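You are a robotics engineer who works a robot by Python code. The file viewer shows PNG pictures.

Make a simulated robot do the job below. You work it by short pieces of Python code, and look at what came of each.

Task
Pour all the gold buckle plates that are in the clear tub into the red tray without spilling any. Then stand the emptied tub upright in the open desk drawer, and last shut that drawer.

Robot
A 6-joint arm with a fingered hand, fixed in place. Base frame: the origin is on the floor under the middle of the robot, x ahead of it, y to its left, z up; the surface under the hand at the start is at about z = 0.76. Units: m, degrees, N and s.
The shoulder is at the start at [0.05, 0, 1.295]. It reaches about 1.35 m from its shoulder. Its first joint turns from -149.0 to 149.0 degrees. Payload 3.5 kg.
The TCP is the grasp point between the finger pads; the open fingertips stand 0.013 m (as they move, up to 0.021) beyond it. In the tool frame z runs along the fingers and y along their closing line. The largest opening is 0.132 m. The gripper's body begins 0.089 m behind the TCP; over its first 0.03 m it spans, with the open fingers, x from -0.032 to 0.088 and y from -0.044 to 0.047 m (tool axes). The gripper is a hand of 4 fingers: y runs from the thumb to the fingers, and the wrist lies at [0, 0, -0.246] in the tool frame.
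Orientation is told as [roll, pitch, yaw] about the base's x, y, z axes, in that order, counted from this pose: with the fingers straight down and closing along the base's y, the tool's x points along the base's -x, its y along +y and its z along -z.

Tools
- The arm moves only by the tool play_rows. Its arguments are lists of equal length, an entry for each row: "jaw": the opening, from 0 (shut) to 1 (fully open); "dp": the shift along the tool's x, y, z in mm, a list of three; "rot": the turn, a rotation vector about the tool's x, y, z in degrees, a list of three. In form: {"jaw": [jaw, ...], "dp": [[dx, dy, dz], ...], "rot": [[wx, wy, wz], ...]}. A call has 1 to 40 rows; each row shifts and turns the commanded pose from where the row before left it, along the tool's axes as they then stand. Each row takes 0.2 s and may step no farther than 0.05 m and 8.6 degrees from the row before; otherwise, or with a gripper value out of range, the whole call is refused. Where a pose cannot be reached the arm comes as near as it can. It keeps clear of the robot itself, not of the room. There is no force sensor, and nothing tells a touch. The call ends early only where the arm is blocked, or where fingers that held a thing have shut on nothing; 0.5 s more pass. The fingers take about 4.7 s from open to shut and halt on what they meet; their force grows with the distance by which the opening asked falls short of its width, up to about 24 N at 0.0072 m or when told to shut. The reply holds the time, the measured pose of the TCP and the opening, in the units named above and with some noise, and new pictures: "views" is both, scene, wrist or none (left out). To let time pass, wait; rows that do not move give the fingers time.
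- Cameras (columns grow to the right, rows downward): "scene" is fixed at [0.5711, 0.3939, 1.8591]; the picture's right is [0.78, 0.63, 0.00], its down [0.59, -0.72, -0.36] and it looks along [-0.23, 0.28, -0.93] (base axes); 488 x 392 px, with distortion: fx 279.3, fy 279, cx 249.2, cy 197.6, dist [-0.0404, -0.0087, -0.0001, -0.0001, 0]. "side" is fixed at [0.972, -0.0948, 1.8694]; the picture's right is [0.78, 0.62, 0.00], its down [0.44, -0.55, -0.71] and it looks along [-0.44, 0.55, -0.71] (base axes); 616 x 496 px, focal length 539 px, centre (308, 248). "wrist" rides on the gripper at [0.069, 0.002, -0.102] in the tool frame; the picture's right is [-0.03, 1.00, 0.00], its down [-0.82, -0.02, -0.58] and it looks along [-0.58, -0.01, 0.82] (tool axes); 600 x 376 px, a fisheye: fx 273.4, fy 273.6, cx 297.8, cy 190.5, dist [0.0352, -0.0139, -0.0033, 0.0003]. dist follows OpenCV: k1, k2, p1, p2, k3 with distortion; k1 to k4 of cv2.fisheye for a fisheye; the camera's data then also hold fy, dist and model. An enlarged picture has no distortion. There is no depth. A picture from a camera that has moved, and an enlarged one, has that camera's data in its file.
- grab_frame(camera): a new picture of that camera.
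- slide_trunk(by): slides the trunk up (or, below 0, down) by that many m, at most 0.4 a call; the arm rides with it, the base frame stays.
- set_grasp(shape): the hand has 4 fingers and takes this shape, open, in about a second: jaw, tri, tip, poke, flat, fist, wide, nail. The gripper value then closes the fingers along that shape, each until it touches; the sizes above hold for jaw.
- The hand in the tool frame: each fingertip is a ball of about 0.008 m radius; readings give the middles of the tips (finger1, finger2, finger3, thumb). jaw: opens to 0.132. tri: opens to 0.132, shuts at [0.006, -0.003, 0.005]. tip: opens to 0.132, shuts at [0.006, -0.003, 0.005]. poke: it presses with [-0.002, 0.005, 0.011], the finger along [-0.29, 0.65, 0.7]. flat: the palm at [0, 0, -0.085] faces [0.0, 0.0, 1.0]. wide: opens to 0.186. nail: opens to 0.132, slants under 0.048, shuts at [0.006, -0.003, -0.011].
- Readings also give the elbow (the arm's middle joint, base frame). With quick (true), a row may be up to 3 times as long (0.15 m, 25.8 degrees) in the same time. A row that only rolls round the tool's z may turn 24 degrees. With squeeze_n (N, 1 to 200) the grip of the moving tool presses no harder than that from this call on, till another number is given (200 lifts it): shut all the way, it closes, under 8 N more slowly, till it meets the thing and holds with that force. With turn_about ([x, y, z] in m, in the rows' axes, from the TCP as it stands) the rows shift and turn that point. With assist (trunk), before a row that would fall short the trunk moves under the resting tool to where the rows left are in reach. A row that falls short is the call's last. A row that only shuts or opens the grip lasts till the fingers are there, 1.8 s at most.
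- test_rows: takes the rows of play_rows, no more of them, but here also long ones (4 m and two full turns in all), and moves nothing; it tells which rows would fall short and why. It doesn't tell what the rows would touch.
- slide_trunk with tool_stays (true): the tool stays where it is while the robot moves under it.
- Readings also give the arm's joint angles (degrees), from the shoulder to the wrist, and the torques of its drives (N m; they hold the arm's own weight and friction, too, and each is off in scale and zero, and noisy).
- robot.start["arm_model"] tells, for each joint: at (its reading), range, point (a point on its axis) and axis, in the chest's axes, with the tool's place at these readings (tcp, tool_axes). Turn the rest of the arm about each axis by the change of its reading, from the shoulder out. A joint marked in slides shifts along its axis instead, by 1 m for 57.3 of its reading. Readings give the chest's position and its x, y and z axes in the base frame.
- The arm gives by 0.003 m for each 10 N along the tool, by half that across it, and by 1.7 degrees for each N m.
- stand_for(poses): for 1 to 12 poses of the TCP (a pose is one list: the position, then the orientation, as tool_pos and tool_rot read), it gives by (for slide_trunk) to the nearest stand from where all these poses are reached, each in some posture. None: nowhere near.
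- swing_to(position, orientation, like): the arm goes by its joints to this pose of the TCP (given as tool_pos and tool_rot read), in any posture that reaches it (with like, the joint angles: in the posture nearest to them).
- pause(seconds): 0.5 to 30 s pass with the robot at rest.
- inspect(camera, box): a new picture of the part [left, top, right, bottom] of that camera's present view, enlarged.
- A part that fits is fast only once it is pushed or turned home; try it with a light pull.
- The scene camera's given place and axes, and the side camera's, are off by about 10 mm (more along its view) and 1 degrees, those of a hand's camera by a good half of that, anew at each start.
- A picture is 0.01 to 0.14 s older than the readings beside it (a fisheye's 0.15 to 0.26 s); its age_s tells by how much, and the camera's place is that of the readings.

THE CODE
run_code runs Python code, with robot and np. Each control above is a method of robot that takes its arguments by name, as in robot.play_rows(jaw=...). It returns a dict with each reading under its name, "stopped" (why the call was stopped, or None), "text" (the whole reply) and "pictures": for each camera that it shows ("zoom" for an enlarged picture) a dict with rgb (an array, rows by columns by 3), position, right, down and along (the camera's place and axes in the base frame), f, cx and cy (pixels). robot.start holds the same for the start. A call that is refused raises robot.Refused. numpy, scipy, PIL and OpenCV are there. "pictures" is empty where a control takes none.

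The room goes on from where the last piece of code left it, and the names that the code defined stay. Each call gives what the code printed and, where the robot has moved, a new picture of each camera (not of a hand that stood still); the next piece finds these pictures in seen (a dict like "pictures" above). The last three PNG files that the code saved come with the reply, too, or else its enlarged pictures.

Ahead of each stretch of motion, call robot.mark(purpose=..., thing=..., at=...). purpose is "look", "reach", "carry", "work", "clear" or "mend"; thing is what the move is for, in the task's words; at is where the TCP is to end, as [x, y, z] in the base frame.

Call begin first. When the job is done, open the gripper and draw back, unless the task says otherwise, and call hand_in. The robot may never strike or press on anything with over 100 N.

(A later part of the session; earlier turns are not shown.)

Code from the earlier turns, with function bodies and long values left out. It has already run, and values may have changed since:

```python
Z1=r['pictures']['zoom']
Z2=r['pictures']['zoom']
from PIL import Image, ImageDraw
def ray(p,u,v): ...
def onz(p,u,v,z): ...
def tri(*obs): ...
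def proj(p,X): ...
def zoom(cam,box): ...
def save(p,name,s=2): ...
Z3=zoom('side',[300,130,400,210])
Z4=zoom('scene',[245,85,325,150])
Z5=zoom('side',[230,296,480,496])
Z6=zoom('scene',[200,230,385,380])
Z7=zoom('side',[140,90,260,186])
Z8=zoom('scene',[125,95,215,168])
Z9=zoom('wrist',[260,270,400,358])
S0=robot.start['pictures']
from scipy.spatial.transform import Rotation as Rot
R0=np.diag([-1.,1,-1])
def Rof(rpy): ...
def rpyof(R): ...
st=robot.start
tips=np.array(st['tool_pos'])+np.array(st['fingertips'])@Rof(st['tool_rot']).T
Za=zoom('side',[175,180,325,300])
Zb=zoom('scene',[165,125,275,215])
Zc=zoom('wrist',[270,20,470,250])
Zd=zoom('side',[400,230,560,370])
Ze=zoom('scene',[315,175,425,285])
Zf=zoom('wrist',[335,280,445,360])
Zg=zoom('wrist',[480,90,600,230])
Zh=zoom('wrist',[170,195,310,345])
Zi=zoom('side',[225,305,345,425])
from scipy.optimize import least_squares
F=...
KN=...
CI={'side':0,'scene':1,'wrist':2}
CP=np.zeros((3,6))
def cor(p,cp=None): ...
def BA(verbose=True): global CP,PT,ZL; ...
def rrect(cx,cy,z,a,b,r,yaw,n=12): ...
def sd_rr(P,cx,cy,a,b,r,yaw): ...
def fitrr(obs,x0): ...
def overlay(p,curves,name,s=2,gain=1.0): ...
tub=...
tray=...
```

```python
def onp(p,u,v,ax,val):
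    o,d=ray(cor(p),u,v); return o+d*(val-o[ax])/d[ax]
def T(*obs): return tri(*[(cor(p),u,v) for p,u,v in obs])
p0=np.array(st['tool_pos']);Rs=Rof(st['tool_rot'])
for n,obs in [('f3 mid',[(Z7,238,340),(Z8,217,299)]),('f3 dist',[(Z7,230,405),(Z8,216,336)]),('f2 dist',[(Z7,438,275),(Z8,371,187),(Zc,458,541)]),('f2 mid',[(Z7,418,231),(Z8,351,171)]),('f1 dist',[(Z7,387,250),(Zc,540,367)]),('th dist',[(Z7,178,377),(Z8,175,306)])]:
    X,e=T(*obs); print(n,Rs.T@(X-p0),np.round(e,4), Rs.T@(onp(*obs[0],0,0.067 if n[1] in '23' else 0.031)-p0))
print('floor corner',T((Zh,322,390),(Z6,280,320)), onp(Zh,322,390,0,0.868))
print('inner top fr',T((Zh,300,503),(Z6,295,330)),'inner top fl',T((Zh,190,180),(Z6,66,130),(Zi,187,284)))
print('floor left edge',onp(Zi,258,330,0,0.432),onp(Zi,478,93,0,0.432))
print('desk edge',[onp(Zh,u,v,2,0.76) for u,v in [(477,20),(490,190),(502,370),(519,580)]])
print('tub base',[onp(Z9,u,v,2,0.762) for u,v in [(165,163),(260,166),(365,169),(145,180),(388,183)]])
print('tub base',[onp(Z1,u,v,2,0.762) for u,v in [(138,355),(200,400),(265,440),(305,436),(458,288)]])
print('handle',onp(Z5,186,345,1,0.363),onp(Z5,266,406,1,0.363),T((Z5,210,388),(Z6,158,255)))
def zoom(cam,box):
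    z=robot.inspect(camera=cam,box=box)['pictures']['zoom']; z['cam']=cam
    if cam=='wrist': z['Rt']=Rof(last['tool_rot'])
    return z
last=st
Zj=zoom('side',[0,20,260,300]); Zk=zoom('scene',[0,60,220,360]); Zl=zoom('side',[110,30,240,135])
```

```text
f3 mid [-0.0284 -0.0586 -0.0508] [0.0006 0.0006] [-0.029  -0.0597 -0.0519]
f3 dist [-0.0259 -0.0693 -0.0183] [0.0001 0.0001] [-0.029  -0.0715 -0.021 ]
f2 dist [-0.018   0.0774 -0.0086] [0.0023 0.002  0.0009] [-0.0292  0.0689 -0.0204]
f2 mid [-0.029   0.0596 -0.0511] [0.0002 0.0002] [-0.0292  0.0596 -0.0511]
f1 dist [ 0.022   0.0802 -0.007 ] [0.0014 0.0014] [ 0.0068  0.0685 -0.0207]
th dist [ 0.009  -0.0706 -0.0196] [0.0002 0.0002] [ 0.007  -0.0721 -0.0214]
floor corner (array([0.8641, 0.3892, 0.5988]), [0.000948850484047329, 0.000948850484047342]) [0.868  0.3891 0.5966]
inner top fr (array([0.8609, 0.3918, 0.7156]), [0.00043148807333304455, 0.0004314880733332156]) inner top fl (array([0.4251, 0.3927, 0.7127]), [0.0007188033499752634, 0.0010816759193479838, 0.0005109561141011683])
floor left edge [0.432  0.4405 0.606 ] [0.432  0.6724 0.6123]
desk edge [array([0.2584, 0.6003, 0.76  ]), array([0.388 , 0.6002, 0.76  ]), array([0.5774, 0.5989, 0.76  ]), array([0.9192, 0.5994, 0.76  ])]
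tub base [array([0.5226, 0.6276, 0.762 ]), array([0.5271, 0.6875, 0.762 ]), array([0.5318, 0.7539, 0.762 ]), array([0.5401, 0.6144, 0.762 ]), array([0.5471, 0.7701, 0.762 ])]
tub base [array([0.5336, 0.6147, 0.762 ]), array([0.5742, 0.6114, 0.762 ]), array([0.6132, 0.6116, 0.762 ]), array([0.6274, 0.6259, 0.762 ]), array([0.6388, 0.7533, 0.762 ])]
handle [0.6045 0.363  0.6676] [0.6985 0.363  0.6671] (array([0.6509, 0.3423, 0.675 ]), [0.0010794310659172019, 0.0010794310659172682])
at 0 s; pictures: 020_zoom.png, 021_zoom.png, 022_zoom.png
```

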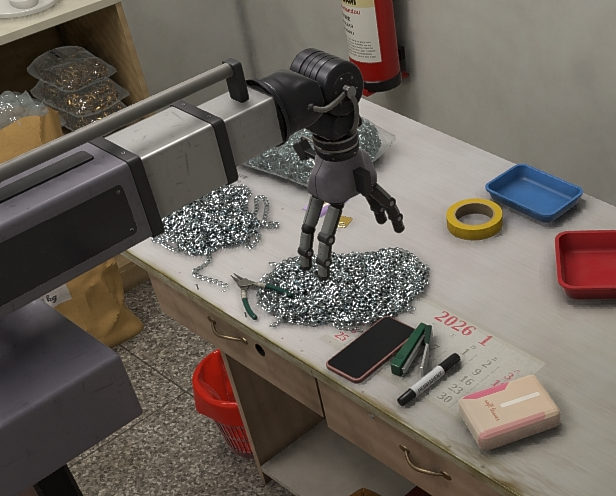

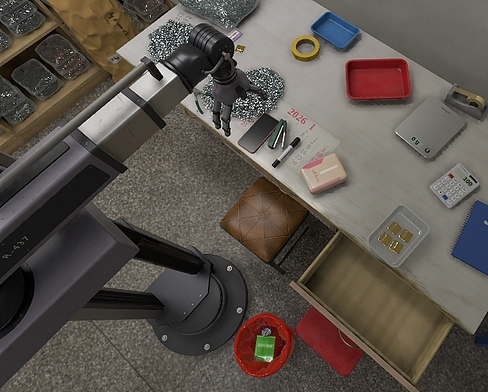

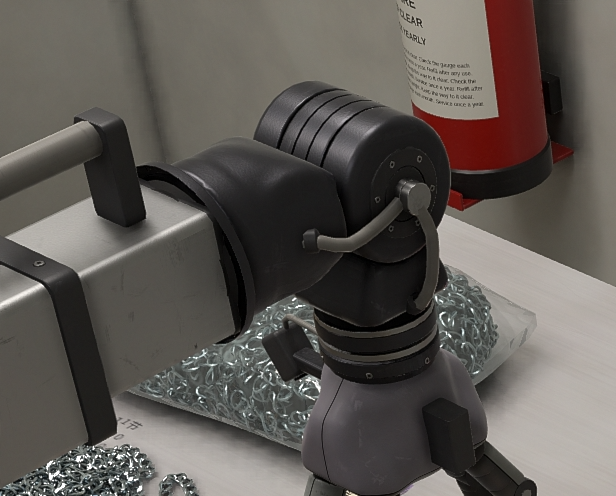

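```python
def rv(a,deg): return Rot.from_rotvec(np.array(a,float)*np.radians(deg)).as_matrix()
def Rhand(phi,lean):
    # tool -x toward azimuth phi; lean>0: fingers point toward phi
    return rv([0,0,1],phi)@rv([0,1,0],-lean)@R0
def ik(p,R):
    W=p-0.2463*R[:,2]; az=np.degrees(np.arctan2(W[1],W[0]-.05)); r=np.hypot(W[0]-.05,W[1])
    M=rv([0,0,1],90-az)@R@R0.T   # = Ry(q5) Rx(q6+90) Rz(-q7)
    a,b,c=Rot.from_matrix(M).as_euler('YXZ',degrees=True)
    return dict(az=round(az,1),r=round(r,3),wz=round(W[2],3),q5=round(a,1),q6=round(b-90,1),q7=round(-c,1))
print(ik(p0,Rs))
def Rtub(phi,th): return rv([0,0,1],phi)@rv([0,1,0],th)
LIP=np.array([0.089,0,0.055])
for al in (24,):
    g=np.array([-0.025,0,0.022]); Rg=Rhand(0,al)
    Rt=Rtub(-94.7,0); print('grasp',ik(np.array([.5805,.6894,.76])+Rt@g,Rt@Rg))
    for phi in (-139.6,-130):
      for th in (0,20,40,50,60,70,80,90,100,110,120,130):
        Rt=Rtub(phi,th); lip=np.array([.175,1.138,.825])-0.02*Rtub(phi,0)[:,0]
        print(phi,th,ik(lip+Rt@(g-LIP),Rt@Rg))
    Rt=Rtub(-180,0); print('drawer',ik(np.array([.61,.495,.60])+Rt@g,Rt@Rg))
```

```text
{'az': np.float64(91.1), 'r': np.float64(0.635), 'wz': np.float64(1.294), 'q5': np.float64(0.0), 'q6': np.float64(-90.0), 'q7': np.float64(1.0)}
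grasp {'az': np.float64(56.4), 'r': np.float64(0.977), 'wz': np.float64(1.007), 'q5': np.float64(-12.1), 'q6': np.float64(-110.9), 'q7': np.float64(58.9)}
-139.6 0 {'az': np.float64(76.8), 'r': np.float64(1.325), 'wz': np.float64(1.017), 'q5': np.float64(14.8), 'q6': np.float64(-109.1), 'q7': np.float64(128.9)}
-139.6 20 {'az': np.float64(78.9), 'r': np.float64(1.263), 'wz': np.float64(1.079), 'q5': np.float64(2.5), 'q6': np.float64(-93.1), 'q7': np.float64(128.5)}
-139.6 40 {'az': np.float64(81.7), 'r': np.float64(1.19), 'wz': np.float64(1.11), 'q5': np.float64(-10.7), 'q6': np.float64(-78.1), 'q7': np.float64(132.5)}
-139.6 50 {'az': np.float64(83.4), 'r': np.float64(1.153), 'wz': np.float64(1.112), 'q5': np.float64(-18.4), 'q6': np.float64(-71.3), 'q7': np.float64(136.0)}
-139.6 60 {'az': np.float64(85.1), 'r': np.float64(1.117), 'wz': np.float64(1.106), 'q5': np.float64(-27.1), 'q6': np.float64(-65.3), 'q7': np.float64(140.7)}
-139.6 70 {'az': np.float64(86.9), 'r': np.float64(1.083), 'wz': np.float64(1.092), 'q5': np.float64(-36.9), 'q6': np.float64(-60.3), 'q7': np.float64(146.6)}
-139.6 80 {'az': np.float64(88.7), 'r': np.float64(1.053), 'wz': np.float64(1.069), 'q5': np.float64(-47.9), 'q6': np.float64(-56.5), 'q7': np.float64(153.5)}
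-139.6 90 {'az': np.float64(90.3), 'r': np.float64(1.027), 'wz': np.float64(1.039), 'q5': np.float64(-59.8), 'q6': np.float64(-54.0), 'q7': np.float64(161.1)}
-139.6 100 {'az': np.float64(91.8), 'r': np.float64(1.005), 'wz': np.float64(1.003), 'q5': np.float64(-72.3), 'q6': np.float64(-52.8), 'q7': np.float64(169.1)}
-139.6 110 {'az': np.float64(93.1), 'r': np.float64(0.988), 'wz': np.float64(0.961), 'q5': np.float64(-85.0), 'q6': np.float64(-52.8), 'q7': np.float64(177.0)}
-139.6 120 {'az': np.float64(94.0), 'r': np.float64(0.976), 'wz': np.float64(0.914), 'q5': np.float64(-97.4), 'q6': np.float64(-53.8), 'q7': np.float64(-175.6)}
-139.6 130 {'az': np.float64(94.5), 'r': np.float64(0.969), 'wz': np.float64(0.866), 'q5': np.float64(-109.5), 'q6': np.float64(-55.7), 'q7': np.float64(-168.7)}
-130 0 {'az': np.float64(78.2), 'r': np.float64(1.346), 'wz': np.float64(1.017), 'q5': np.float64(11.9), 'q6': np.float64(-111.0), 'q7': np.float64(120.4)}
-130 20 {'az': np.float64(79.9), 'r': np.float64(1.277), 'wz': np.float64(1.079), 'q5': np.float64(2.0), 'q6': np.float64(-93.5), 'q7': np.float64(119.9)}
-130 40 {'az': np.float64(82.1), 'r': np.float64(1.196), 'wz': np.float64(1.11), 'q5': np.float64(-8.7), 'q6': np.float64(-76.5), 'q7': np.float64(123.1)}
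-130 50 {'az': np.float64(83.4), 'r': np.float64(1.154), 'wz': np.float64(1.112), 'q5': np.float64(-15.0), 'q6': np.float64(-68.5), 'q7': np.float64(126.3)}
-130 60 {'az': np.float64(84.9), 'r': np.float64(1.112), 'wz': np.float64(1.106), 'q5': np.float64(-22.5), 'q6': np.float64(-61.2), 'q7': np.float64(130.7)}
-130 70 {'az': np.float64(86.3), 'r': np.float64(1.073), 'wz': np.float64(1.092), 'q5': np.float64(-31.5), 'q6': np.float64(-54.6), 'q7': np.float64(136.6)}
-130 80 {'az': np.float64(87.8), 'r': np.float64(1.038), 'wz': np.float64(1.069), 'q5': np.float64(-42.2), 'q6': np.float64(-49.1), 'q7': np.float64(144.2)}
-130 90 {'az': np.float64(89.2), 'r': np.float64(1.006), 'wz': np.float64(1.039), 'q5': np.float64(-54.8), 'q6': np.float64(-44.9), 'q7': np.float64(153.5)}
-130 100 {'az': np.float64(90.4), 'r': np.float64(0.98), 'wz': np.float64(1.003), 'q5': np.float64(-69.0), 'q6': np.float64(-42.4), 'q7': np.float64(164.2)}
-130 110 {'az': np.float64(91.5), 'r': np.float64(0.959), 'wz': np.float64(0.961), 'q5': np.float64(-84.0), 'q6': np.float64(-41.7), 'q7': np.float64(175.5)}
-130 120 {'az': np.float64(92.3), 'r': np.float64(0.945), 'wz': np.float64(0.914), 'q5': np.float64(-98.9), 'q6': np.float64(-42.6), 'q7': np.float64(-173.4)}
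-130 130 {'az': np.float64(92.8), 'r': np.float64(0.936), 'wz': np.float64(0.866), 'q5': np.float64(-112.9), 'q6': np.float64(-45.1), 'q7': np.float64(-163.4)}
drawer {'az': np.float64(35.8), 'r': np.float64(0.845), 'wz': np.float64(0.847), 'q5': np.float64(14.6), 'q6': np.float64(-109.3), 'q7': np.float64(128.3)}
at 0 s; pictures: none, as the robot has not moved
```

```python
def iks(p,R): return ' '.join(f'{k}={float(v)}' for k,v in ik(p,R).items())
al=24; g=np.array([-0.025,0,0.022]); Rg=Rhand(0,al)
for phi in (-49.6,-60):
  for th in (40,50,60,70,80,90,100,110,120,130):
    Rt=Rtub(phi,th); lip=np.array([.175,1.138,.825])-0.02*Rtub(phi,0)[:,0]
    print(phi,th,iks(lip+Rt@(g-LIP),Rt@Rg))
Rt=Rtub(0,0); print('drawer',iks(np.array([.68,.495,.60])+Rt@g,Rt@Rg))
cmd=[p0.copy(),Rs.copy()]
def rows(poses,start=None):
    p,R=start or cmd; dp=[];rot=[]
    for q,Q in poses:
        dp.append((R.T@(q-p)*1000).round(3).tolist()); rot.append(np.degrees(Rot.from_matrix(R.T@Q).as_rotvec()).round(4).tolist()); p,R=q,Q
    return dp,rot
Rt=Rtub(-94.7,0); Rgr=Rt@Rg; pg=np.array([.5805,.6894,.76])+Rt@g
pre=pg-0.11*Rgr[:,2]
P=[(p0+(pre-p0)*s,Rhand(-94.7*s,al*s)) for s in np.linspace(0,1,21)[1:]]
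dp,rot=rows(P)
print(robot.test_rows(jaw=[1]*len(dp),dp=dp,rot=rot)['text'])
print(robot.stand_for(poses=[list(pre)+list(rpyof(Rgr)),list(pg)+list(rpyof(Rgr))]))
import inspect as _i
print([m for m in dir(robot) if not m.startswith('_')])
```

```text
-49.6 40 az=85.9 r=1.187 wz=1.11 q5=11.4 q6=-78.7 q7=44.3
-49.6 50 az=84.1 r=1.152 wz=1.112 q5=19.4 q6=-72.4 q7=40.7
-49.6 60 az=82.3 r=1.118 wz=1.106 q5=28.4 q6=-66.9 q7=35.9
-49.6 70 az=80.4 r=1.087 wz=1.092 q5=38.4 q6=-62.5 q7=30.2
-49.6 80 az=78.5 r=1.059 wz=1.069 q5=49.4 q6=-59.2 q7=23.7
-49.6 90 az=76.8 r=1.034 wz=1.039 q5=61.1 q6=-57.2 q7=16.7
-49.6 100 az=75.2 r=1.014 wz=1.003 q5=73.1 q6=-56.3 q7=9.6
-49.6 110 az=73.9 r=0.999 wz=0.961 q5=85.2 q6=-56.6 q7=2.6
-49.6 120 az=73.0 r=0.988 wz=0.914 q5=97.1 q6=-57.6 q7=-3.8
-49.6 130 az=72.4 r=0.982 wz=0.866 q5=108.7 q6=-59.4 q7=-9.8
-60 40 az=85.5 r=1.194 wz=1.11 q5=9.2 q6=-76.9 q7=54.4
-60 50 az=84.0 r=1.153 wz=1.112 q5=16.0 q6=-69.2 q7=51.1
-60 60 az=82.5 r=1.113 wz=1.106 q5=23.8 q6=-62.2 q7=46.6
-60 70 az=81.0 r=1.076 wz=1.092 q5=33.1 q6=-56.0 q7=40.6
-60 80 az=79.4 r=1.041 wz=1.069 q5=44.0 q6=-51.0 q7=33.2
-60 90 az=78.0 r=1.011 wz=1.039 q5=56.4 q6=-47.3 q7=24.3
-60 100 az=76.6 r=0.986 wz=1.003 q5=70.0 q6=-45.1 q7=14.4
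-60 110 az=75.5 r=0.966 wz=0.961 q5=84.3 q6=-44.6 q7=4.1
-60 120 az=74.7 r=0.952 wz=0.914 q5=98.4 q6=-45.6 q7=-5.9
-60 130 az=74.2 r=0.944 wz=0.866 q5=111.8 q6=-47.9 q7=-15.0
drawer az=44.4 r=0.707 wz=0.847 q5=-17.3 q6=-73.1 q7=-43.0
would fall short: row 1, 2, 3, 4, 5, 6, 7, 8, 9, 10, 11, 12, 13, 14, 15, 16, 17, 18, 19, 20 (row 1: the arm can't take that pose from this posture; short by 0.025 m and 4.0 degrees; no clear posture reaches the last pose from here; with assist the robot looks for a place from which the rows are in reach)
fingertips at the last pose, as now bent (base frame): [[0.661, 0.766, 0.872], [0.658, 0.733, 0.886], [0.51, 0.746, 0.886], [0.513, 0.779, 0.871]]
{'stopped': None, 'text': 'by: None', 'by': None, 'pictures': {}}
['Refused', 'start']
at 0 s; pictures: scene, wrist, side
```

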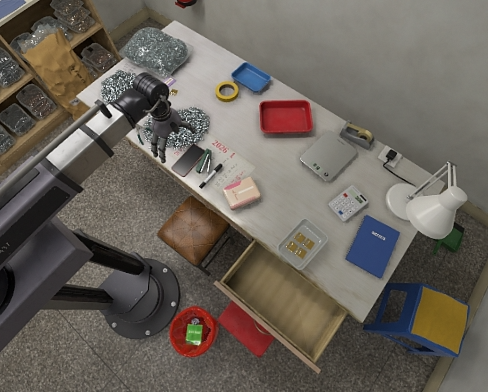

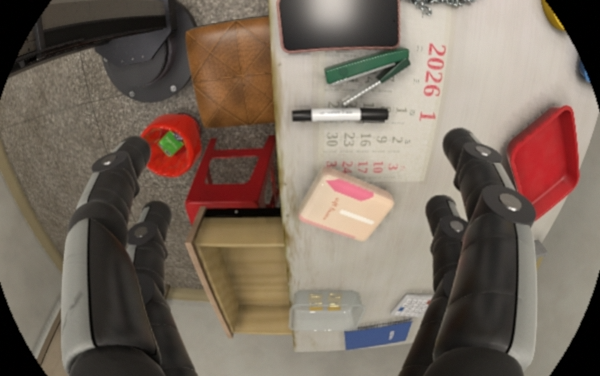

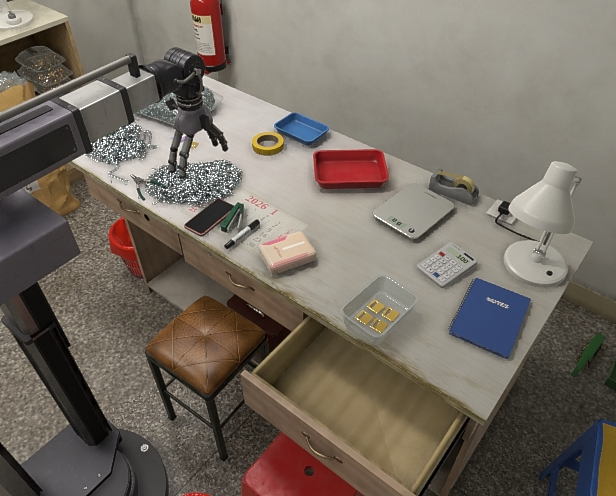

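```python
def test(P,**k):
    dp,rot=rows(P)
    try: return robot.test_rows(jaw=[1]*len(dp),dp=dp,rot=rot,**k)
    except robot.Refused as e: return {'text':'REFUSED '+str(e)}
print('down',test([(p0-[0,0,0.01*i],Rs) for i in range(1,21)]))
print('up',test([(p0+[0,0,0.005*i],Rs) for i in range(1,11)])['text'])
print('x',test([(p0+[0.03*i,0,0],Rs) for i in range(1,11)])['text'])
print('y',test([(p0+[0,0.03*i,0],Rs) for i in range(1,21)])['text'])
W0=p0-0.2463*Rs[:,2]; W1=pre-0.2463*Rgr[:,2]; W1[2]=W0[2]
P=[(W0+(W1-W0)*s+0.2463*Rhand(-94.7*s,al*s)[:,2],Rhand(-94.7*s,al*s)) for s in np.linspace(0,1,21)[1:]]
print('level',test(P)['text'])
print('assist',test([(p0-[0,0,0.01*i],Rs) for i in range(1,21)],assist='trunk')['text'])
for q in (pre,pg): print(robot.stand_for(poses=[list(q)+list(rpyof(Rgr))]))
for dz in (0.005,0.01,0.02,0.04,0.06,0.08): print(dz,robot.stand_for(poses=[list(pg)+list(rpyof(Rgr)),list(pg+[0,0,dz])+list(rpyof(Rgr))])['text'])
```

```text
down {'stopped': None, 'text': "would fall short: row 1, 2, 3, 4, 5, 6, 7, 8, 9, 10, 11, 12, 13, 14, 15, 16, 17, 18, 19, 20 (row 1: the arm can't take that pose from this posture; short by 0.01 m and 0.0 degrees; the last pose is in reach with the trunk moved by -0.2 m; with assist the robot looks for a place from which the rows are in reach)\nfingertips at the last pose, as now bent (base frame): [[0.019, 0.708, 0.843], [0.055, 0.708, 0.843], [0.055, 0.56, 0.843], [0.019, 0.56, 0.843]]", 'would fall short': "row 1, 2, 3, 4, 5, 6, 7, 8, 9, 10, 11, 12, 13, 14, 15, 16, 17, 18, 19, 20 (row 1: the arm can't take that pose from this posture; short by 0.01 m and 0.0 degrees; the last pose is in reach with the trunk moved by -0.2 m; with assist the robot looks for a place from which the rows are in reach)", 'fingertips at the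 last pose, as now bent (base frame)': [[0.019, 0.708, 0.843], [0.055, 0.708, 0.843], [0.055, 0.56, 0.843], [0.019, 0.56, 0.843]], 'pictures': {}}
up would fall short: row 1, 2, 3, 4, 5, 6, 7, 8, 9, 10 (row 1: the arm can't take that pose from this posture; short by 0.005 m and 0.0 degrees; no clear posture reaches the last pose from here; with assist the robot looks for a place from which the rows are in reach)
fingertips at the last pose, as now bent (base frame): [[0.019, 0.708, 1.093], [0.055, 0.708, 1.093], [0.055, 0.56, 1.093], [0.019, 0.56, 1.093]]
x every row is in reach
fingertips at the last pose, as now bent (base frame): [[0.319, 0.707, 1.043], [0.355, 0.707, 1.043], [0.355, 0.559, 1.043], [0.319, 0.559, 1.043]]
y would fall short: row 16, 17, 18, 19, 20 (row 16: joint 2, 3 at its end (1 is at the shoulder); short by 0.011 m and 0.0 degrees; no clear posture reaches the last pose from here; with assist the robot looks for a place from which the rows are in reach)
fingertips at the last pose, as now bent (base frame): [[0.021, 1.308, 1.043], [0.057, 1.308, 1.043], [0.057, 1.16, 1.043], [0.021, 1.16, 1.043]]
level every row is in reach
fingertips at the last pose, as now bent (base frame): [[0.661, 0.766, 1.058], [0.658, 0.733, 1.073], [0.511, 0.746, 1.073], [0.513, 0.779, 1.058]]
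assist would fall short: row 1, 2, 3, 4, 5, 6, 7, 8, 9, 10, 11, 12, 13, 14, 15, 16, 17, 18, 19, 20 (row 1: the arm can't take that pose from this posture; short by 0.01 m and 0.0 degrees; the last pose is in reach with the trunk moved by -0.2 m; with assist the robot looks for a place from which the rows are in reach)
fingertips at the last pose, as now bent (base frame): [[0.019, 0.708, 0.843], [0.055, 0.708, 0.843], [0.055, 0.56, 0.843], [0.019, 0.56, 0.843]]
{'stopped': None, 'text': 'by: None', 'by': None, 'pictures': {}}
{'stopped': None, 'text': 'by: None', 'by': None, 'pictures': {}}
0.005 by: None
0.01 by: None
0.02 by: None
0.04 by: None
0.06 by: None
0.08 by: None
at 0 s; pictures: scene, wrist, side
```

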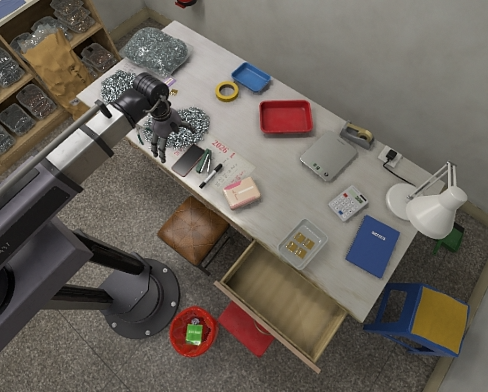

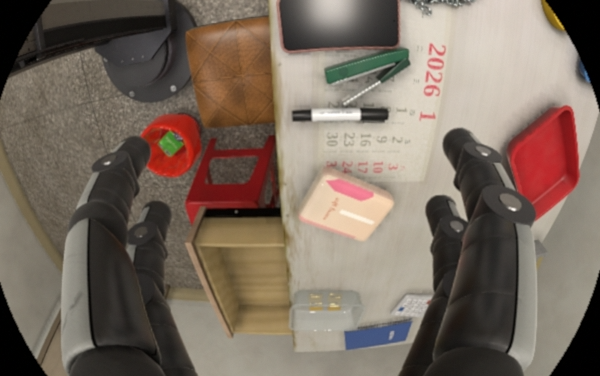

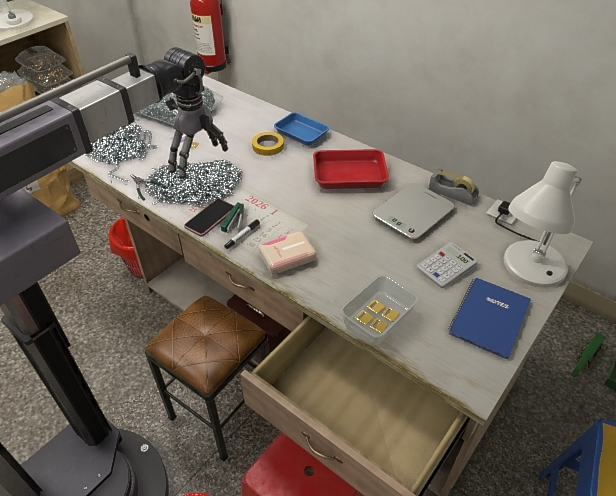

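```python
Wg=pg-0.2463*Rgr[:,2]
for wz in (0.995,1.095):
    q=pg+[0,0,wz-Wg[2]]; print(wz,robot.stand_for(poses=[list(q)+list(rpyof(Rgr))])['text'])
robot.mark(purpose='reach',thing='clear tub',at=pg.round(3).tolist())
last=robot.set_grasp(shape='wide'); print(last['text'])
Zm=zoom('side',[140,90,260,186]); Zn=zoom('scene',[125,95,215,168])
save(Zm,'a.png',1);save(Zn,'b.png',1)
```

```text
0.995 by: -0.3
1.095 by: -0.2
clock: 0.9
tool_pos: [0.0379, 0.6347, 1.0473]
tool_rot: [0.0, 0.0, 0.1]
width: 0.1861
shape: wide
fingertips: [[0.019, 0.1016, -0.0126], [-0.018, 0.1019, -0.0116], [-0.0183, -0.1018, -0.0116], [0.0176, -0.1018, -0.0134]]
joint angles: [-91.1, 0.0, 5.3, 3.6, 0.0, -90.0, 1.1]
joint torques: [-0.14, -0.02, 0.16, -0.33, 0.02, -0.02, 0.0]
elbow: [0.0378, 0.5348, 1.2966]
trunk travel left (down, up): [-0.96, 0.01]
chest position: [-0.0005, -0.0001, 1.2951]
chest axes: [[1.0, 0.0, 0.0], [0.0, 1.0, 0.0], [0.0, 0.0, 1.0]]
at 1 s; pictures: scene, wrist, side, a.png, b.png
```

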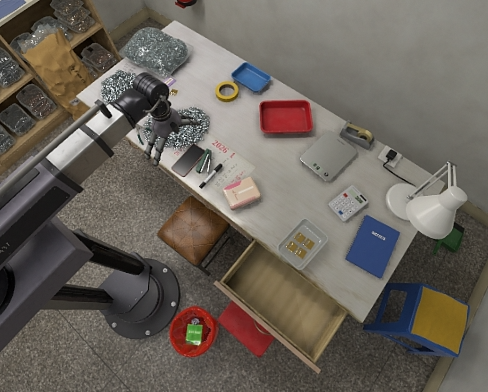

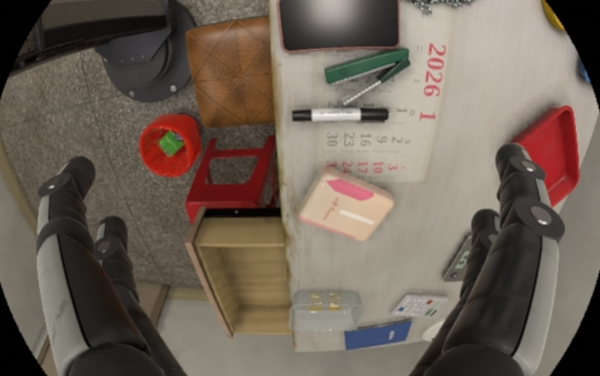

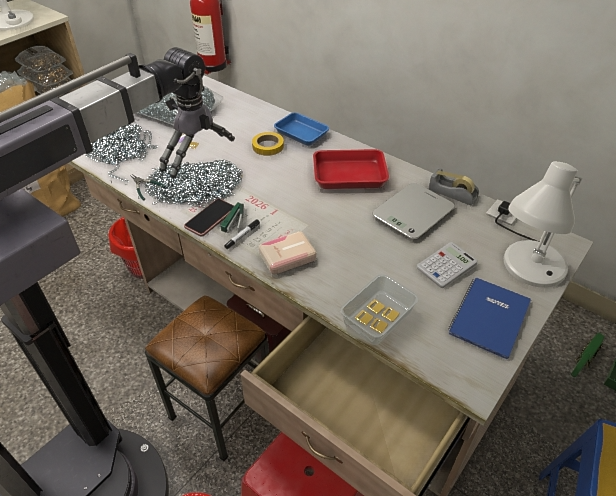

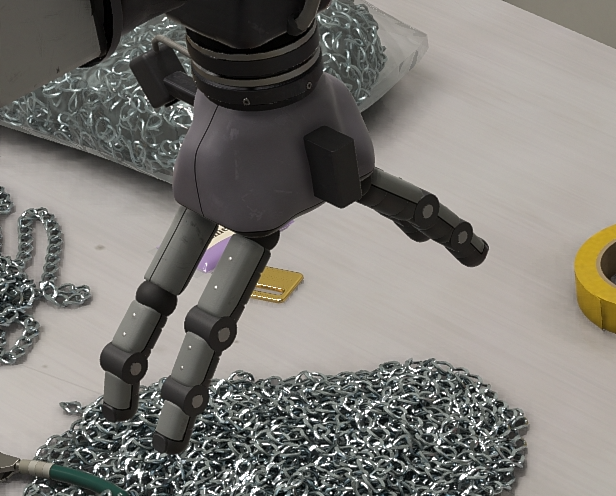

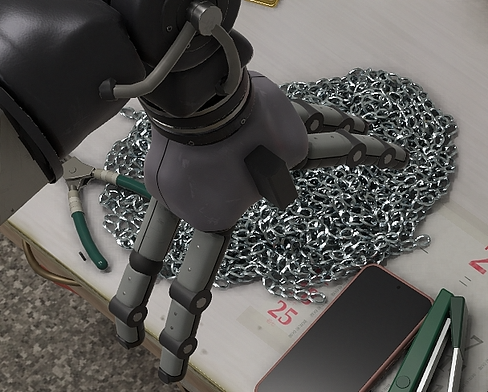

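```python
LW=0.2463
def ease(n): 
    t=np.linspace(0,1,n+1)[1:]; return 0.5-0.5*np.cos(np.pi*t)
def play(P,jaw,**k):
    global last,cmd
    dp,rot=rows(P)
    if np.isscalar(jaw): jaw=[float(jaw)]*len(dp)
    print('rows',len(dp),'max step',np.linalg.norm(dp,axis=1).max().round(1),np.linalg.norm(rot,axis=1).max().round(1))
    last=robot.play_rows(jaw=list(map(float,jaw)),dp=dp,rot=rot,**k); print(last['text'])
    cmd=[P[-1][0].copy(),P[-1][1].copy()]
    print('cmd',cmd[0],rpyof(cmd[1]))
    return last
def trunk(by):
    global last
    last=robot.slide_trunk(by=float(by)); cmd[0]=cmd[0]+[0,0,by]; print(last['text']); print('cmd',cmd[0],rpyof(cmd[1]))
g=np.array([-0.02,0,0.034]); Rt=Rtub(-94.7,0); Rgr=Rt@Rg; pg=np.array([.5805,.6894,.76])+Rt@g
W0=p0-LW*Rs[:,2]; W1=pg-LW*Rgr[:,2]; print(W1); W1[2]=W0[2]
P=[]
for s in ease(21):
    R=Rhand(0.1+(-94.8)*s,al*s); P.append((W0+(W1-W0)*s+LW*R[:,2],R))
print(test(P)['text'])
top=P[-1]
P+=[(top[0]-[0,0,d],Rgr) for d in (0.008,0.02,0.04)]
robot.mark(purpose='reach',thing='clear tub',at=pg.round(3).tolist())
play(P,1.0); print(top[0])
```

```text
[0.5903 0.8092 1.019 ]
every row is in reach
fingertips at the last pose, as now bent (base frame): [[0.685, 0.721, 1.073], [0.682, 0.688, 1.088], [0.479, 0.705, 1.088], [0.483, 0.739, 1.075]]
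rows 24 max step 43.5 7.3
clock: 5.5
tool_pos: [0.5815, 0.7078, 1.0696]
tool_rot: [0.0, -23.8, -94.9]
width: 0.1861
shape: wide
fingertips: [[0.0177, 0.1028, -0.0134], [-0.0189, 0.1012, -0.0135], [-0.0182, -0.102, -0.0128], [0.0176, -0.1018, -0.0134]]
joint angles: [-56.2, 0.0, 14.8, 13.3, -12.1, -110.8, 58.9]
joint torques: [-0.14, -0.04, -0.44, -0.32, -0.14, -0.33, 0.01]
elbow: [0.5365, 0.7223, 1.2917]
out of reach, approached as far as the arm can: row 22 (row 22: the arm can't take that pose from this posture; short by 0.008 m and 0.0 degrees)
joints allow a turn about the tool's z of: [110.0, -230.0]
trunk travel left (down, up): [-0.96, 0.01]
chest position: [-0.0003, 0.0003, 1.2954]
chest axes: [[1.0, 0.0, 0.0], [0.0, 1.0, 0.0], [0.0, 0.0, 1.0]]
cmd [0.5821 0.7093 1.0287] [  0.  -24.  -94.7]
[0.5821 0.7093 1.0687]
at 6 s; pictures: scene, wrist, side
```

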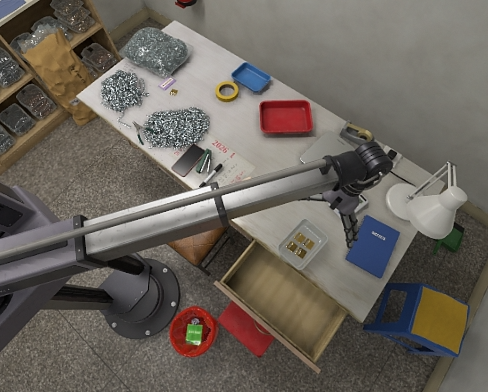

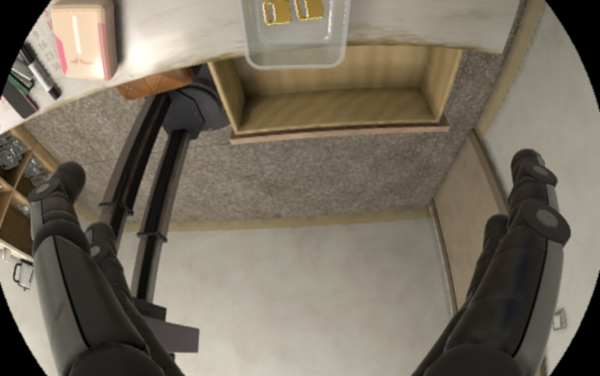

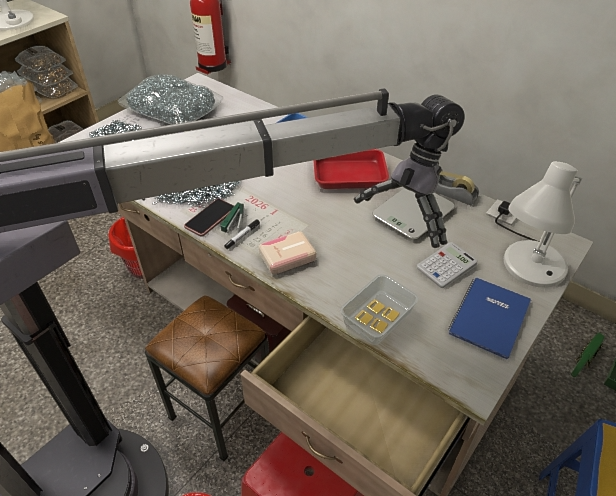

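```python
cmd=[top[0].copy(),top[1].copy()]
def getcmd():
    r=robot.test_rows(jaw=[1],dp=[[0,0,0]],rot=[[0,0,0]]); print(r['text'])
    tp=np.array(r['fingertips at the last pose, as now bent (base frame)'])
    print('TCP from tips',tp.mean(0)-cmd[1]@np.mean(last['fingertips'],0),'cmd',cmd[0])
getcmd()
Y1=zoom('wrist',[220,0,380,150]); Y2=zoom('side',[345,160,465,256]); Y3=zoom('scene',[290,180,380,253])
for i,z in enumerate((Y1,Y2,Y3)): save(z,f'y{i}.png',1)
```

```text
every row is in reach
fingertips at the last pose, as now bent (base frame): [[0.685, 0.721, 1.074], [0.682, 0.688, 1.088], [0.479, 0.705, 1.088], [0.483, 0.738, 1.075]]
TCP from tips [0.5818 0.708  1.0689] cmd [0.5821 0.7093 1.0687]
at 6 s; pictures: scene, wrist, side, y0.png, y1.png, y2.png
```

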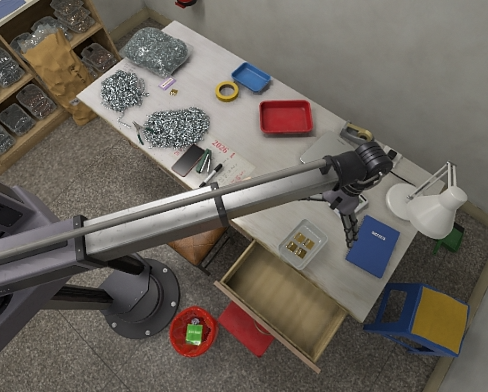

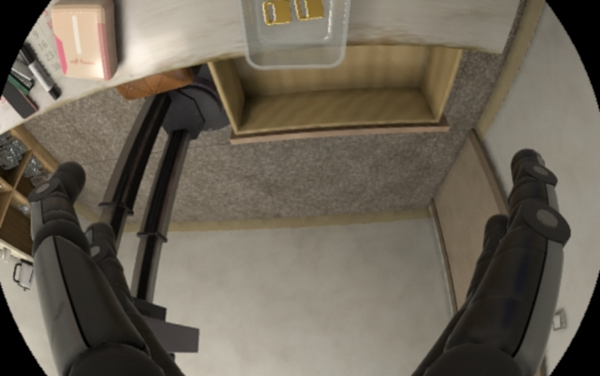

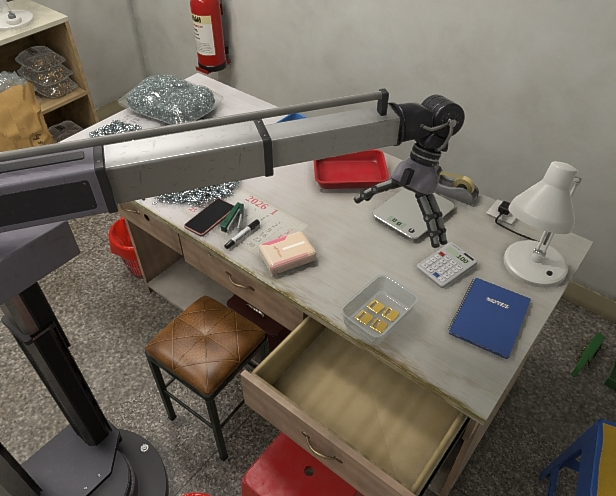

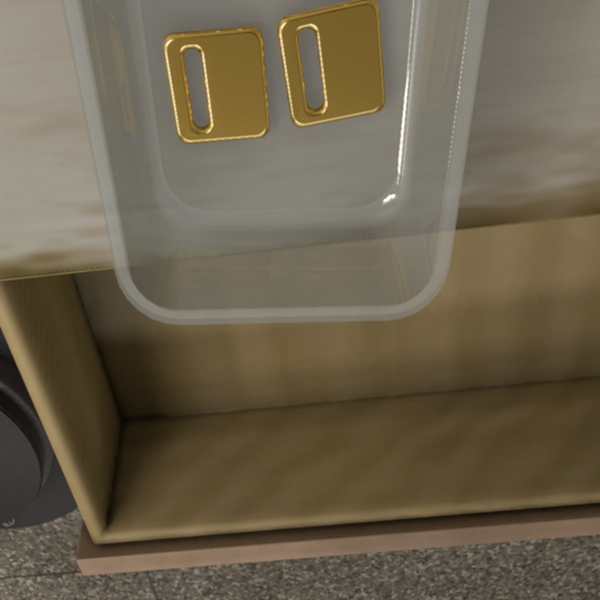

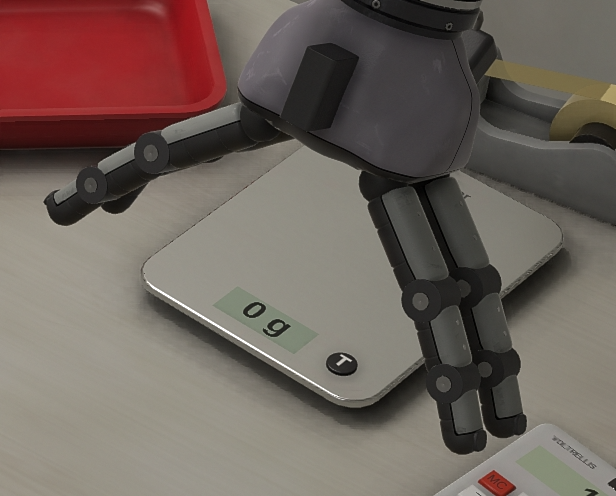

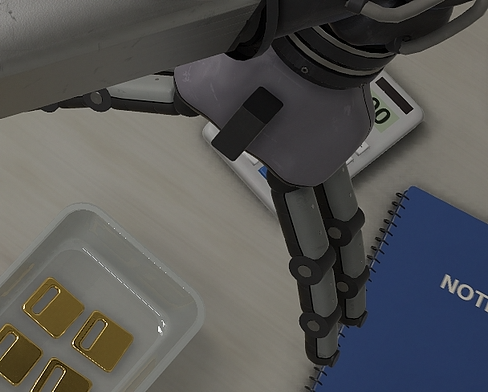

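```python
Y4=zoom('wrist',[380,30,500,150]); Y5=zoom('wrist',[20,0,140,110])
p1=np.array(last['tool_pos']);R1=Rof(last['tool_rot'])
nom=np.array([[.018,.1018,-.0128],[-.018,.1018,-.0128],[-.018,-.1018,-.0128],[.018,-.1018,-.0128]])
tips1=p1+nom@R1.T
print(proj(cor(Y2),tips1),proj(cor(Y3),tips1))
for n,uv in [('C',(197,88)),('D',(312,68)),('dfl',(82,575)),('dbl',(77,562))]: print(n,proj(cor(Y1),PT[n]),uv)
def ontool(p,u,v,x,pp,RR):
    o,d=ray(cor(p),u,v); o=RR.T@(o-pp); d=RR.T@d; return o+d*(x-o[0])/d[0]
for uv in [(421,301),(443,384),(151,152),(91,185),(372,186)]: print(ontool(Y2,*uv,-0.029,p1,R1))
overlay(Y1,[rrect(*tub)],'o1.png',s=1); save(Y4,'y4.png',1); save(Y5,'y5.png',1)
```

```text
[[492.1166 417.9321]
 [452.1707 433.717 ]
 [ 59.7493 208.4004]
 [105.1368 198.8552]] [[342.6798 304.8522]
 [314.8444 342.7582]
 [ 19.5028  94.2785]
 [ 53.2412  65.1703]]
C [[207.1423  83.3681]] (197, 88)
D [[323.7101  62.091 ]] (312, 68)
dfl [[ 91.7354 571.3053]] (82, 575)
dbl [[ 83.9356 555.7681]] (77, 562)
[-0.029   0.0721 -0.0595]
[-0.029   0.0941 -0.0337]
[-0.029  -0.0634 -0.0597]
[-0.029  -0.085  -0.0337]
[-0.029   0.0344 -0.0916]
at 6 s; pictures: o1.png, y4.png, y5.png
```

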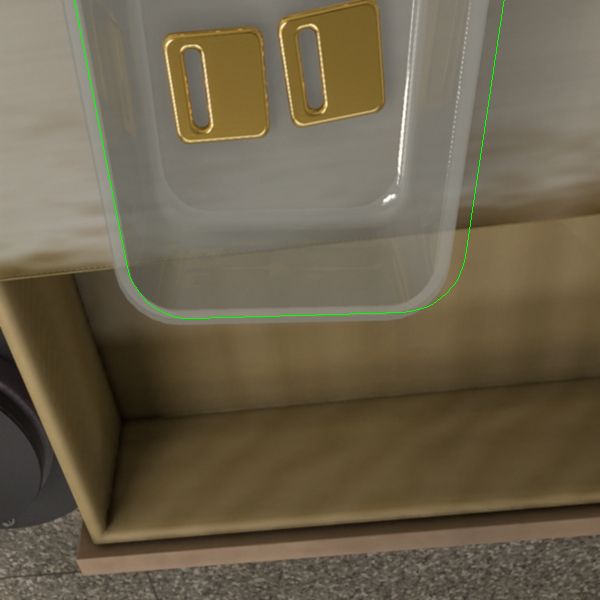

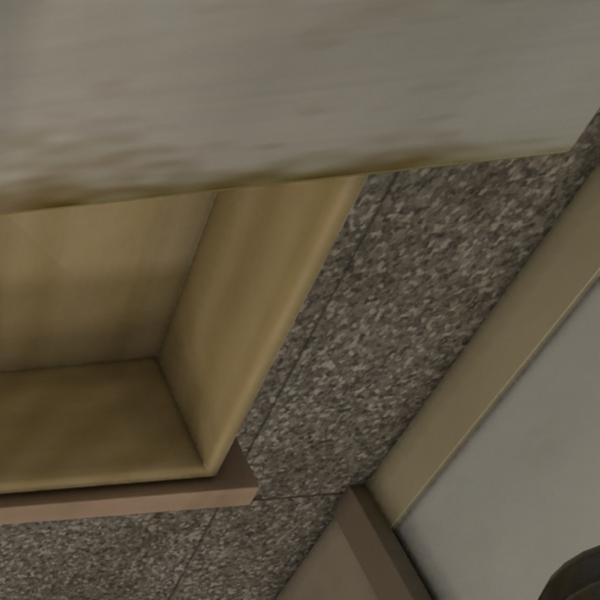

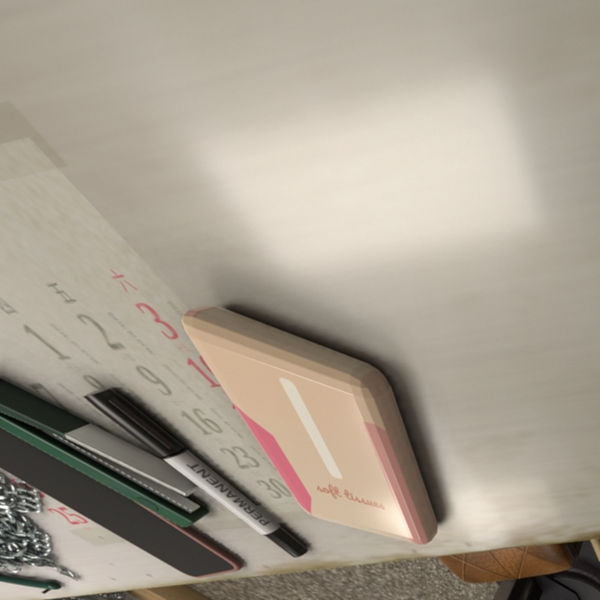

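```python
for n,o in [('C',(Y1,197,88)),('D',(Y1,312,68)),('dfl',(Y1,82,575)),('dbl',(Y1,77,560)),('dfr',(Y4,253,502)),('dbr',(Y4,259,487)),('corner',(Y4,568,151)),('s1',(Y5,337,478)),('s2',(Y5,285,378)),('c9',(Y5,153,379)),('c5',(Y5,62,292))]:
    F[n][0].append(o)
F['floorR']=([(Zh,322,390),(Y4,158,358)],None)
KN+=[(Y2,462,436,tips1[1]),(Y2,503,421,tips1[0]),(Y2,64,208,tips1[2]),(Y3,321,349,tips1[1]),(Y3,350,311,tips1[0])]
BA()
tub=fitrr([(Z1,[(112,275),(205,178),(288,107),(315,97),(340,102),(410,146),(483,192),(496,215),(490,235),(408,316),(325,395),(295,408),(270,403),(195,350),(122,296)]),
 (Z2,[(106,210),(168,128),(224,70),(241,63),(258,68),(355,166),(349,182),(292,247),(236,308),(217,315),(200,309),(155,267),(111,225)]),
 (Z9,[(127,245),(280,232),(426,252),(411,293),(396,333),(370,348),(260,345),(145,342),(122,322)]),
 (Y1,[(63,5),(90,150),(114,270),(135,307),(175,324),(280,323),(390,320),(430,303),(450,265),(470,135),(489,5)])],tub)
tray=fitrr([(Z3,[(81,160),(125,127),(300,123),(465,120),(515,147),(533,220),(549,290),(510,320),(320,324),(140,328),(92,297),(86,230),(93,137),(497,128),(540,310),(106,319)]),
 (Z4,[(90,125),(120,98),(240,94),(355,91),(391,118),(400,185),(409,250),(375,281),(250,284),(130,287),(97,260),(94,190)]),
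 (Zg,[(463,430),(463,470),(462,520),(410,549),(362,569),(380,449),(440,418)])],[.175,1.138,.797,.12,.09,.02,40])
print('floor L',onz(cor(Y1),123,420,PT['floorR'][2]))
```

```text
[[-0.0055  0.0075 -0.0074]
 [ 0.0007 -0.0071 -0.0016]
 [-0.0017  0.0003  0.009 ]] [[ 0.0437 -0.0185 -0.0008]
 [ 0.1344  0.6226 -0.227 ]
 [-0.0772  0.7582  0.0085]] [0.7574 0.7654 0.7214] 37.04449678406491
sd [0.0024 0.0022 0.0023]
cal [0.2184 0.8572 0.7579] [[1.4, 1.1], [-0.3, -0.1], [-0.1, -2.1]]
c0 [0.0142 0.839  0.7571] [[-0.9, -4.7], [0.7, 0.6], [-0.4, 0.5]]
c30 [0.1468 0.6876 0.7575] [[-0.3, 1.6], [-0.6, -1.3], [0.7, 0.5]]
c9 [0.1403 0.7669 0.7572] [[0.9, -0.7], [-0.1, -0.9], [1.5, -0.2], [0.9, 1.3]]
c5 [0.144  0.8103 0.7571] [[1.4, -0.8], [-0.1, -0.2], [0.9, -0.1], [0.1, 1.4]]
c4 [0.0941 0.8096 0.7575] [[-0.8, 0.4], [2.7, -0.5], [-0.4, -0.4]]
c3 [0.0451 0.8102 0.7573] [[-0.5, 0.6], [-1.3, -0.3], [0.9, 1.0]]
s1 [0.2513 0.7012 0.7959] [[-0.3, -0.4], [-0.4, 1.2], [0.7, 0.1], [0.1, -0.2]]
s2 [0.2798 0.7615 0.7942] [[0.0, 0.2], [0.4, -0.9], [-0.5, -0.0], [-0.0, 0.1]]
stb [0.0323 0.6958 0.7825] [[-1.4, 0.9], [-0.4, -0.3], [1.2, 0.7]]
A [0.5482 0.7155 0.7654] [[-0.4, 0.4], [-0.6, 0.9], [1.6, 0.5]]
B [0.5915 0.7178 0.7655] [[-0.2, 0.1], [-0.6, 1.3], [1.3, -0.1]]
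C [0.5445 0.6678 0.7653] [[1.2, -0.5], [-0.4, 2.8], [0.1, 0.0], [-0.9, 0.1]]
D [0.5875 0.6694 0.7654] [[-0.1, -0.9], [1.2, 3.4], [-0.3, -0.4], [-0.5, -0.2]]
blue [0.6257 0.9049 0.7722] [[-0.4, 0.5], [0.1, 0.3], [0.5, 0.2]]
k0 [0.584  0.9152 0.7735] [[-0.0, 0.1], [-0.0, -0.3], [-0.0, 0.0]]
k9 [0.639  0.9538 0.7762] [[0.4, 0.5], [-0.1, -4.6], [-0.7, 0.1]]
T [0.8    0.9181 0.7706] [[-0.3, 0.1], [0.9, -0.9], [-0.5, -0.0]]
nbfr [0.8908 0.7799 0.7688] [[-0.0, 0.1], [-0.3, 0.1], [0.3, 0.1]]
nbbr [0.8614 0.9862 0.7691] [[0.3, -0.5], [0.5, -1.0], [-1.1, -0.3]]
dfl [0.3978 0.3661 0.7214] [[-0.6, -0.5], [-0.3, -0.6], [-0.5, 0.2], [1.2, -1.3]]
dbl [0.398  0.382  0.7214] [[0.3, 0.4], [-0.4, -0.7], [-1.2, 0.9], [-0.7, -1.6]]
dfr [0.8972 0.3642 0.7212] [[0.6, 0.3], [0.7, 0.8], [-0.6, 0.3]]
dbr [0.8954 0.3797 0.7215] [[-0.2, -0.7], [-1.8, 0.0], [0.4, -0.8]]
dlow [0.3978 0.3658 0.5841] [[0.3, -0.1], [-0.3, -0.2]]
corner [0.9171 0.6    0.7577] [[-2.1, -0.5], [-2.6, -1.0], [0.6, -0.4]]
floorR [0.8586 0.3927 0.597 ] [[-0.9, 0.7], [-0.2, -0.8]]
[[0.4, 0.8], [0.8, 0.7], [0.5, -0.7], [2.2, -1.4], [1.0, 2.4], [2.1, 2.2], [2.2, 1.0], [-1.8, 0.1], [-3.1, -0.8], [1.4, 1.5], [0.6, -1.8], [-0.7, -1.9]]
[ 0.577   0.691   0.8123  0.0643  0.0893  0.0227 -5.0902] [-0.6  0.5  0.3  0.7  0.3  0.3  0.9 -0.2 -0.8 -0.1 -0.5 -0.1 -0.4 -0.6
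 -0.8 -0.7  0.4 -0.6 -0.8 -1.2 -0.2  1.   0.9 -0.3  0.4  0.5  0.2  0.
  0.7  2.3  0.8 -0.6 -0.2  0.2 -1.3  0.  -1.  -0.9 -0.3 -0.2  0.1  0.1
  0.6  0.5  0.6 -0.2  0.2  0.2]
[ 0.1721  1.1396  0.795   0.1204  0.0906  0.0288 40.6103] [ 0.4 -1.  -0.9 -1.2 -1.5 -1.  -0.9  0.2 -0.3  0.1  0.1  0.5 -0.3 -1.3
  0.5  1.5 -0.4  0.7  1.1  1.1  0.4  0.2  0.3  0.1 -0.5 -0.5 -0.4 -1.
  0.   0.3  1.8  1.2  0.5  2.1 -1.1]
floor L [0.4236 0.3964 0.597 ]
at 6 s; pictures: none, as the robot has not moved
```

```python
cmd=[np.array([0.5816,0.7079,1.0691]),Rof([0,-23.85,-94.85])]
robot.mark(purpose='reach',thing='clear tub',at=[0.58,0.708,0.793])
trunk(-0.276)
Y6=zoom('side',[320,240,450,345]); Y7=zoom('scene',[260,195,360,275])
Y8=robot.grab_frame(camera='wrist')['pictures']['wrist']; Y8['cam']='wrist'; Y8['Rt']=Rof(last['tool_rot'])
save(Y6,'a.png',1);save(Y7,'b.png',1);overlay(Y8,[rrect(*tub)],'c.png')
```

```text
clock: 9.1
tool_pos: [0.5815, 0.7073, 0.7934]
tool_rot: [0.0, -23.8, -94.9]
width: 0.1861
shape: wide
fingertips: [[0.0177, 0.1028, -0.0134], [-0.0189, 0.1012, -0.0135], [-0.0182, -0.102, -0.0128], [0.0176, -0.1018, -0.0134]]
joint angles: [-56.2, 0.0, 14.8, 13.3, -12.1, -110.8, 58.8]
joint torques: [-0.3, -0.03, 0.15, 0.26, -0.21, -0.28, -0.01]
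elbow: [0.5354, 0.7227, 1.0175]
trunk travel left (down, up): [-0.684, 0.286]
chest position: [-0.0002, 0.0005, 1.0188]
chest axes: [[1.0, 0.0, 0.0], [0.0, 1.0, 0.0], [0.0, 0.0, 1.0]]
cmd [0.5816 0.7079 0.7931] [ -0.   -23.85 -94.85]
at 9 s; pictures: scene, wrist, side, a.png, b.png, c.png
```

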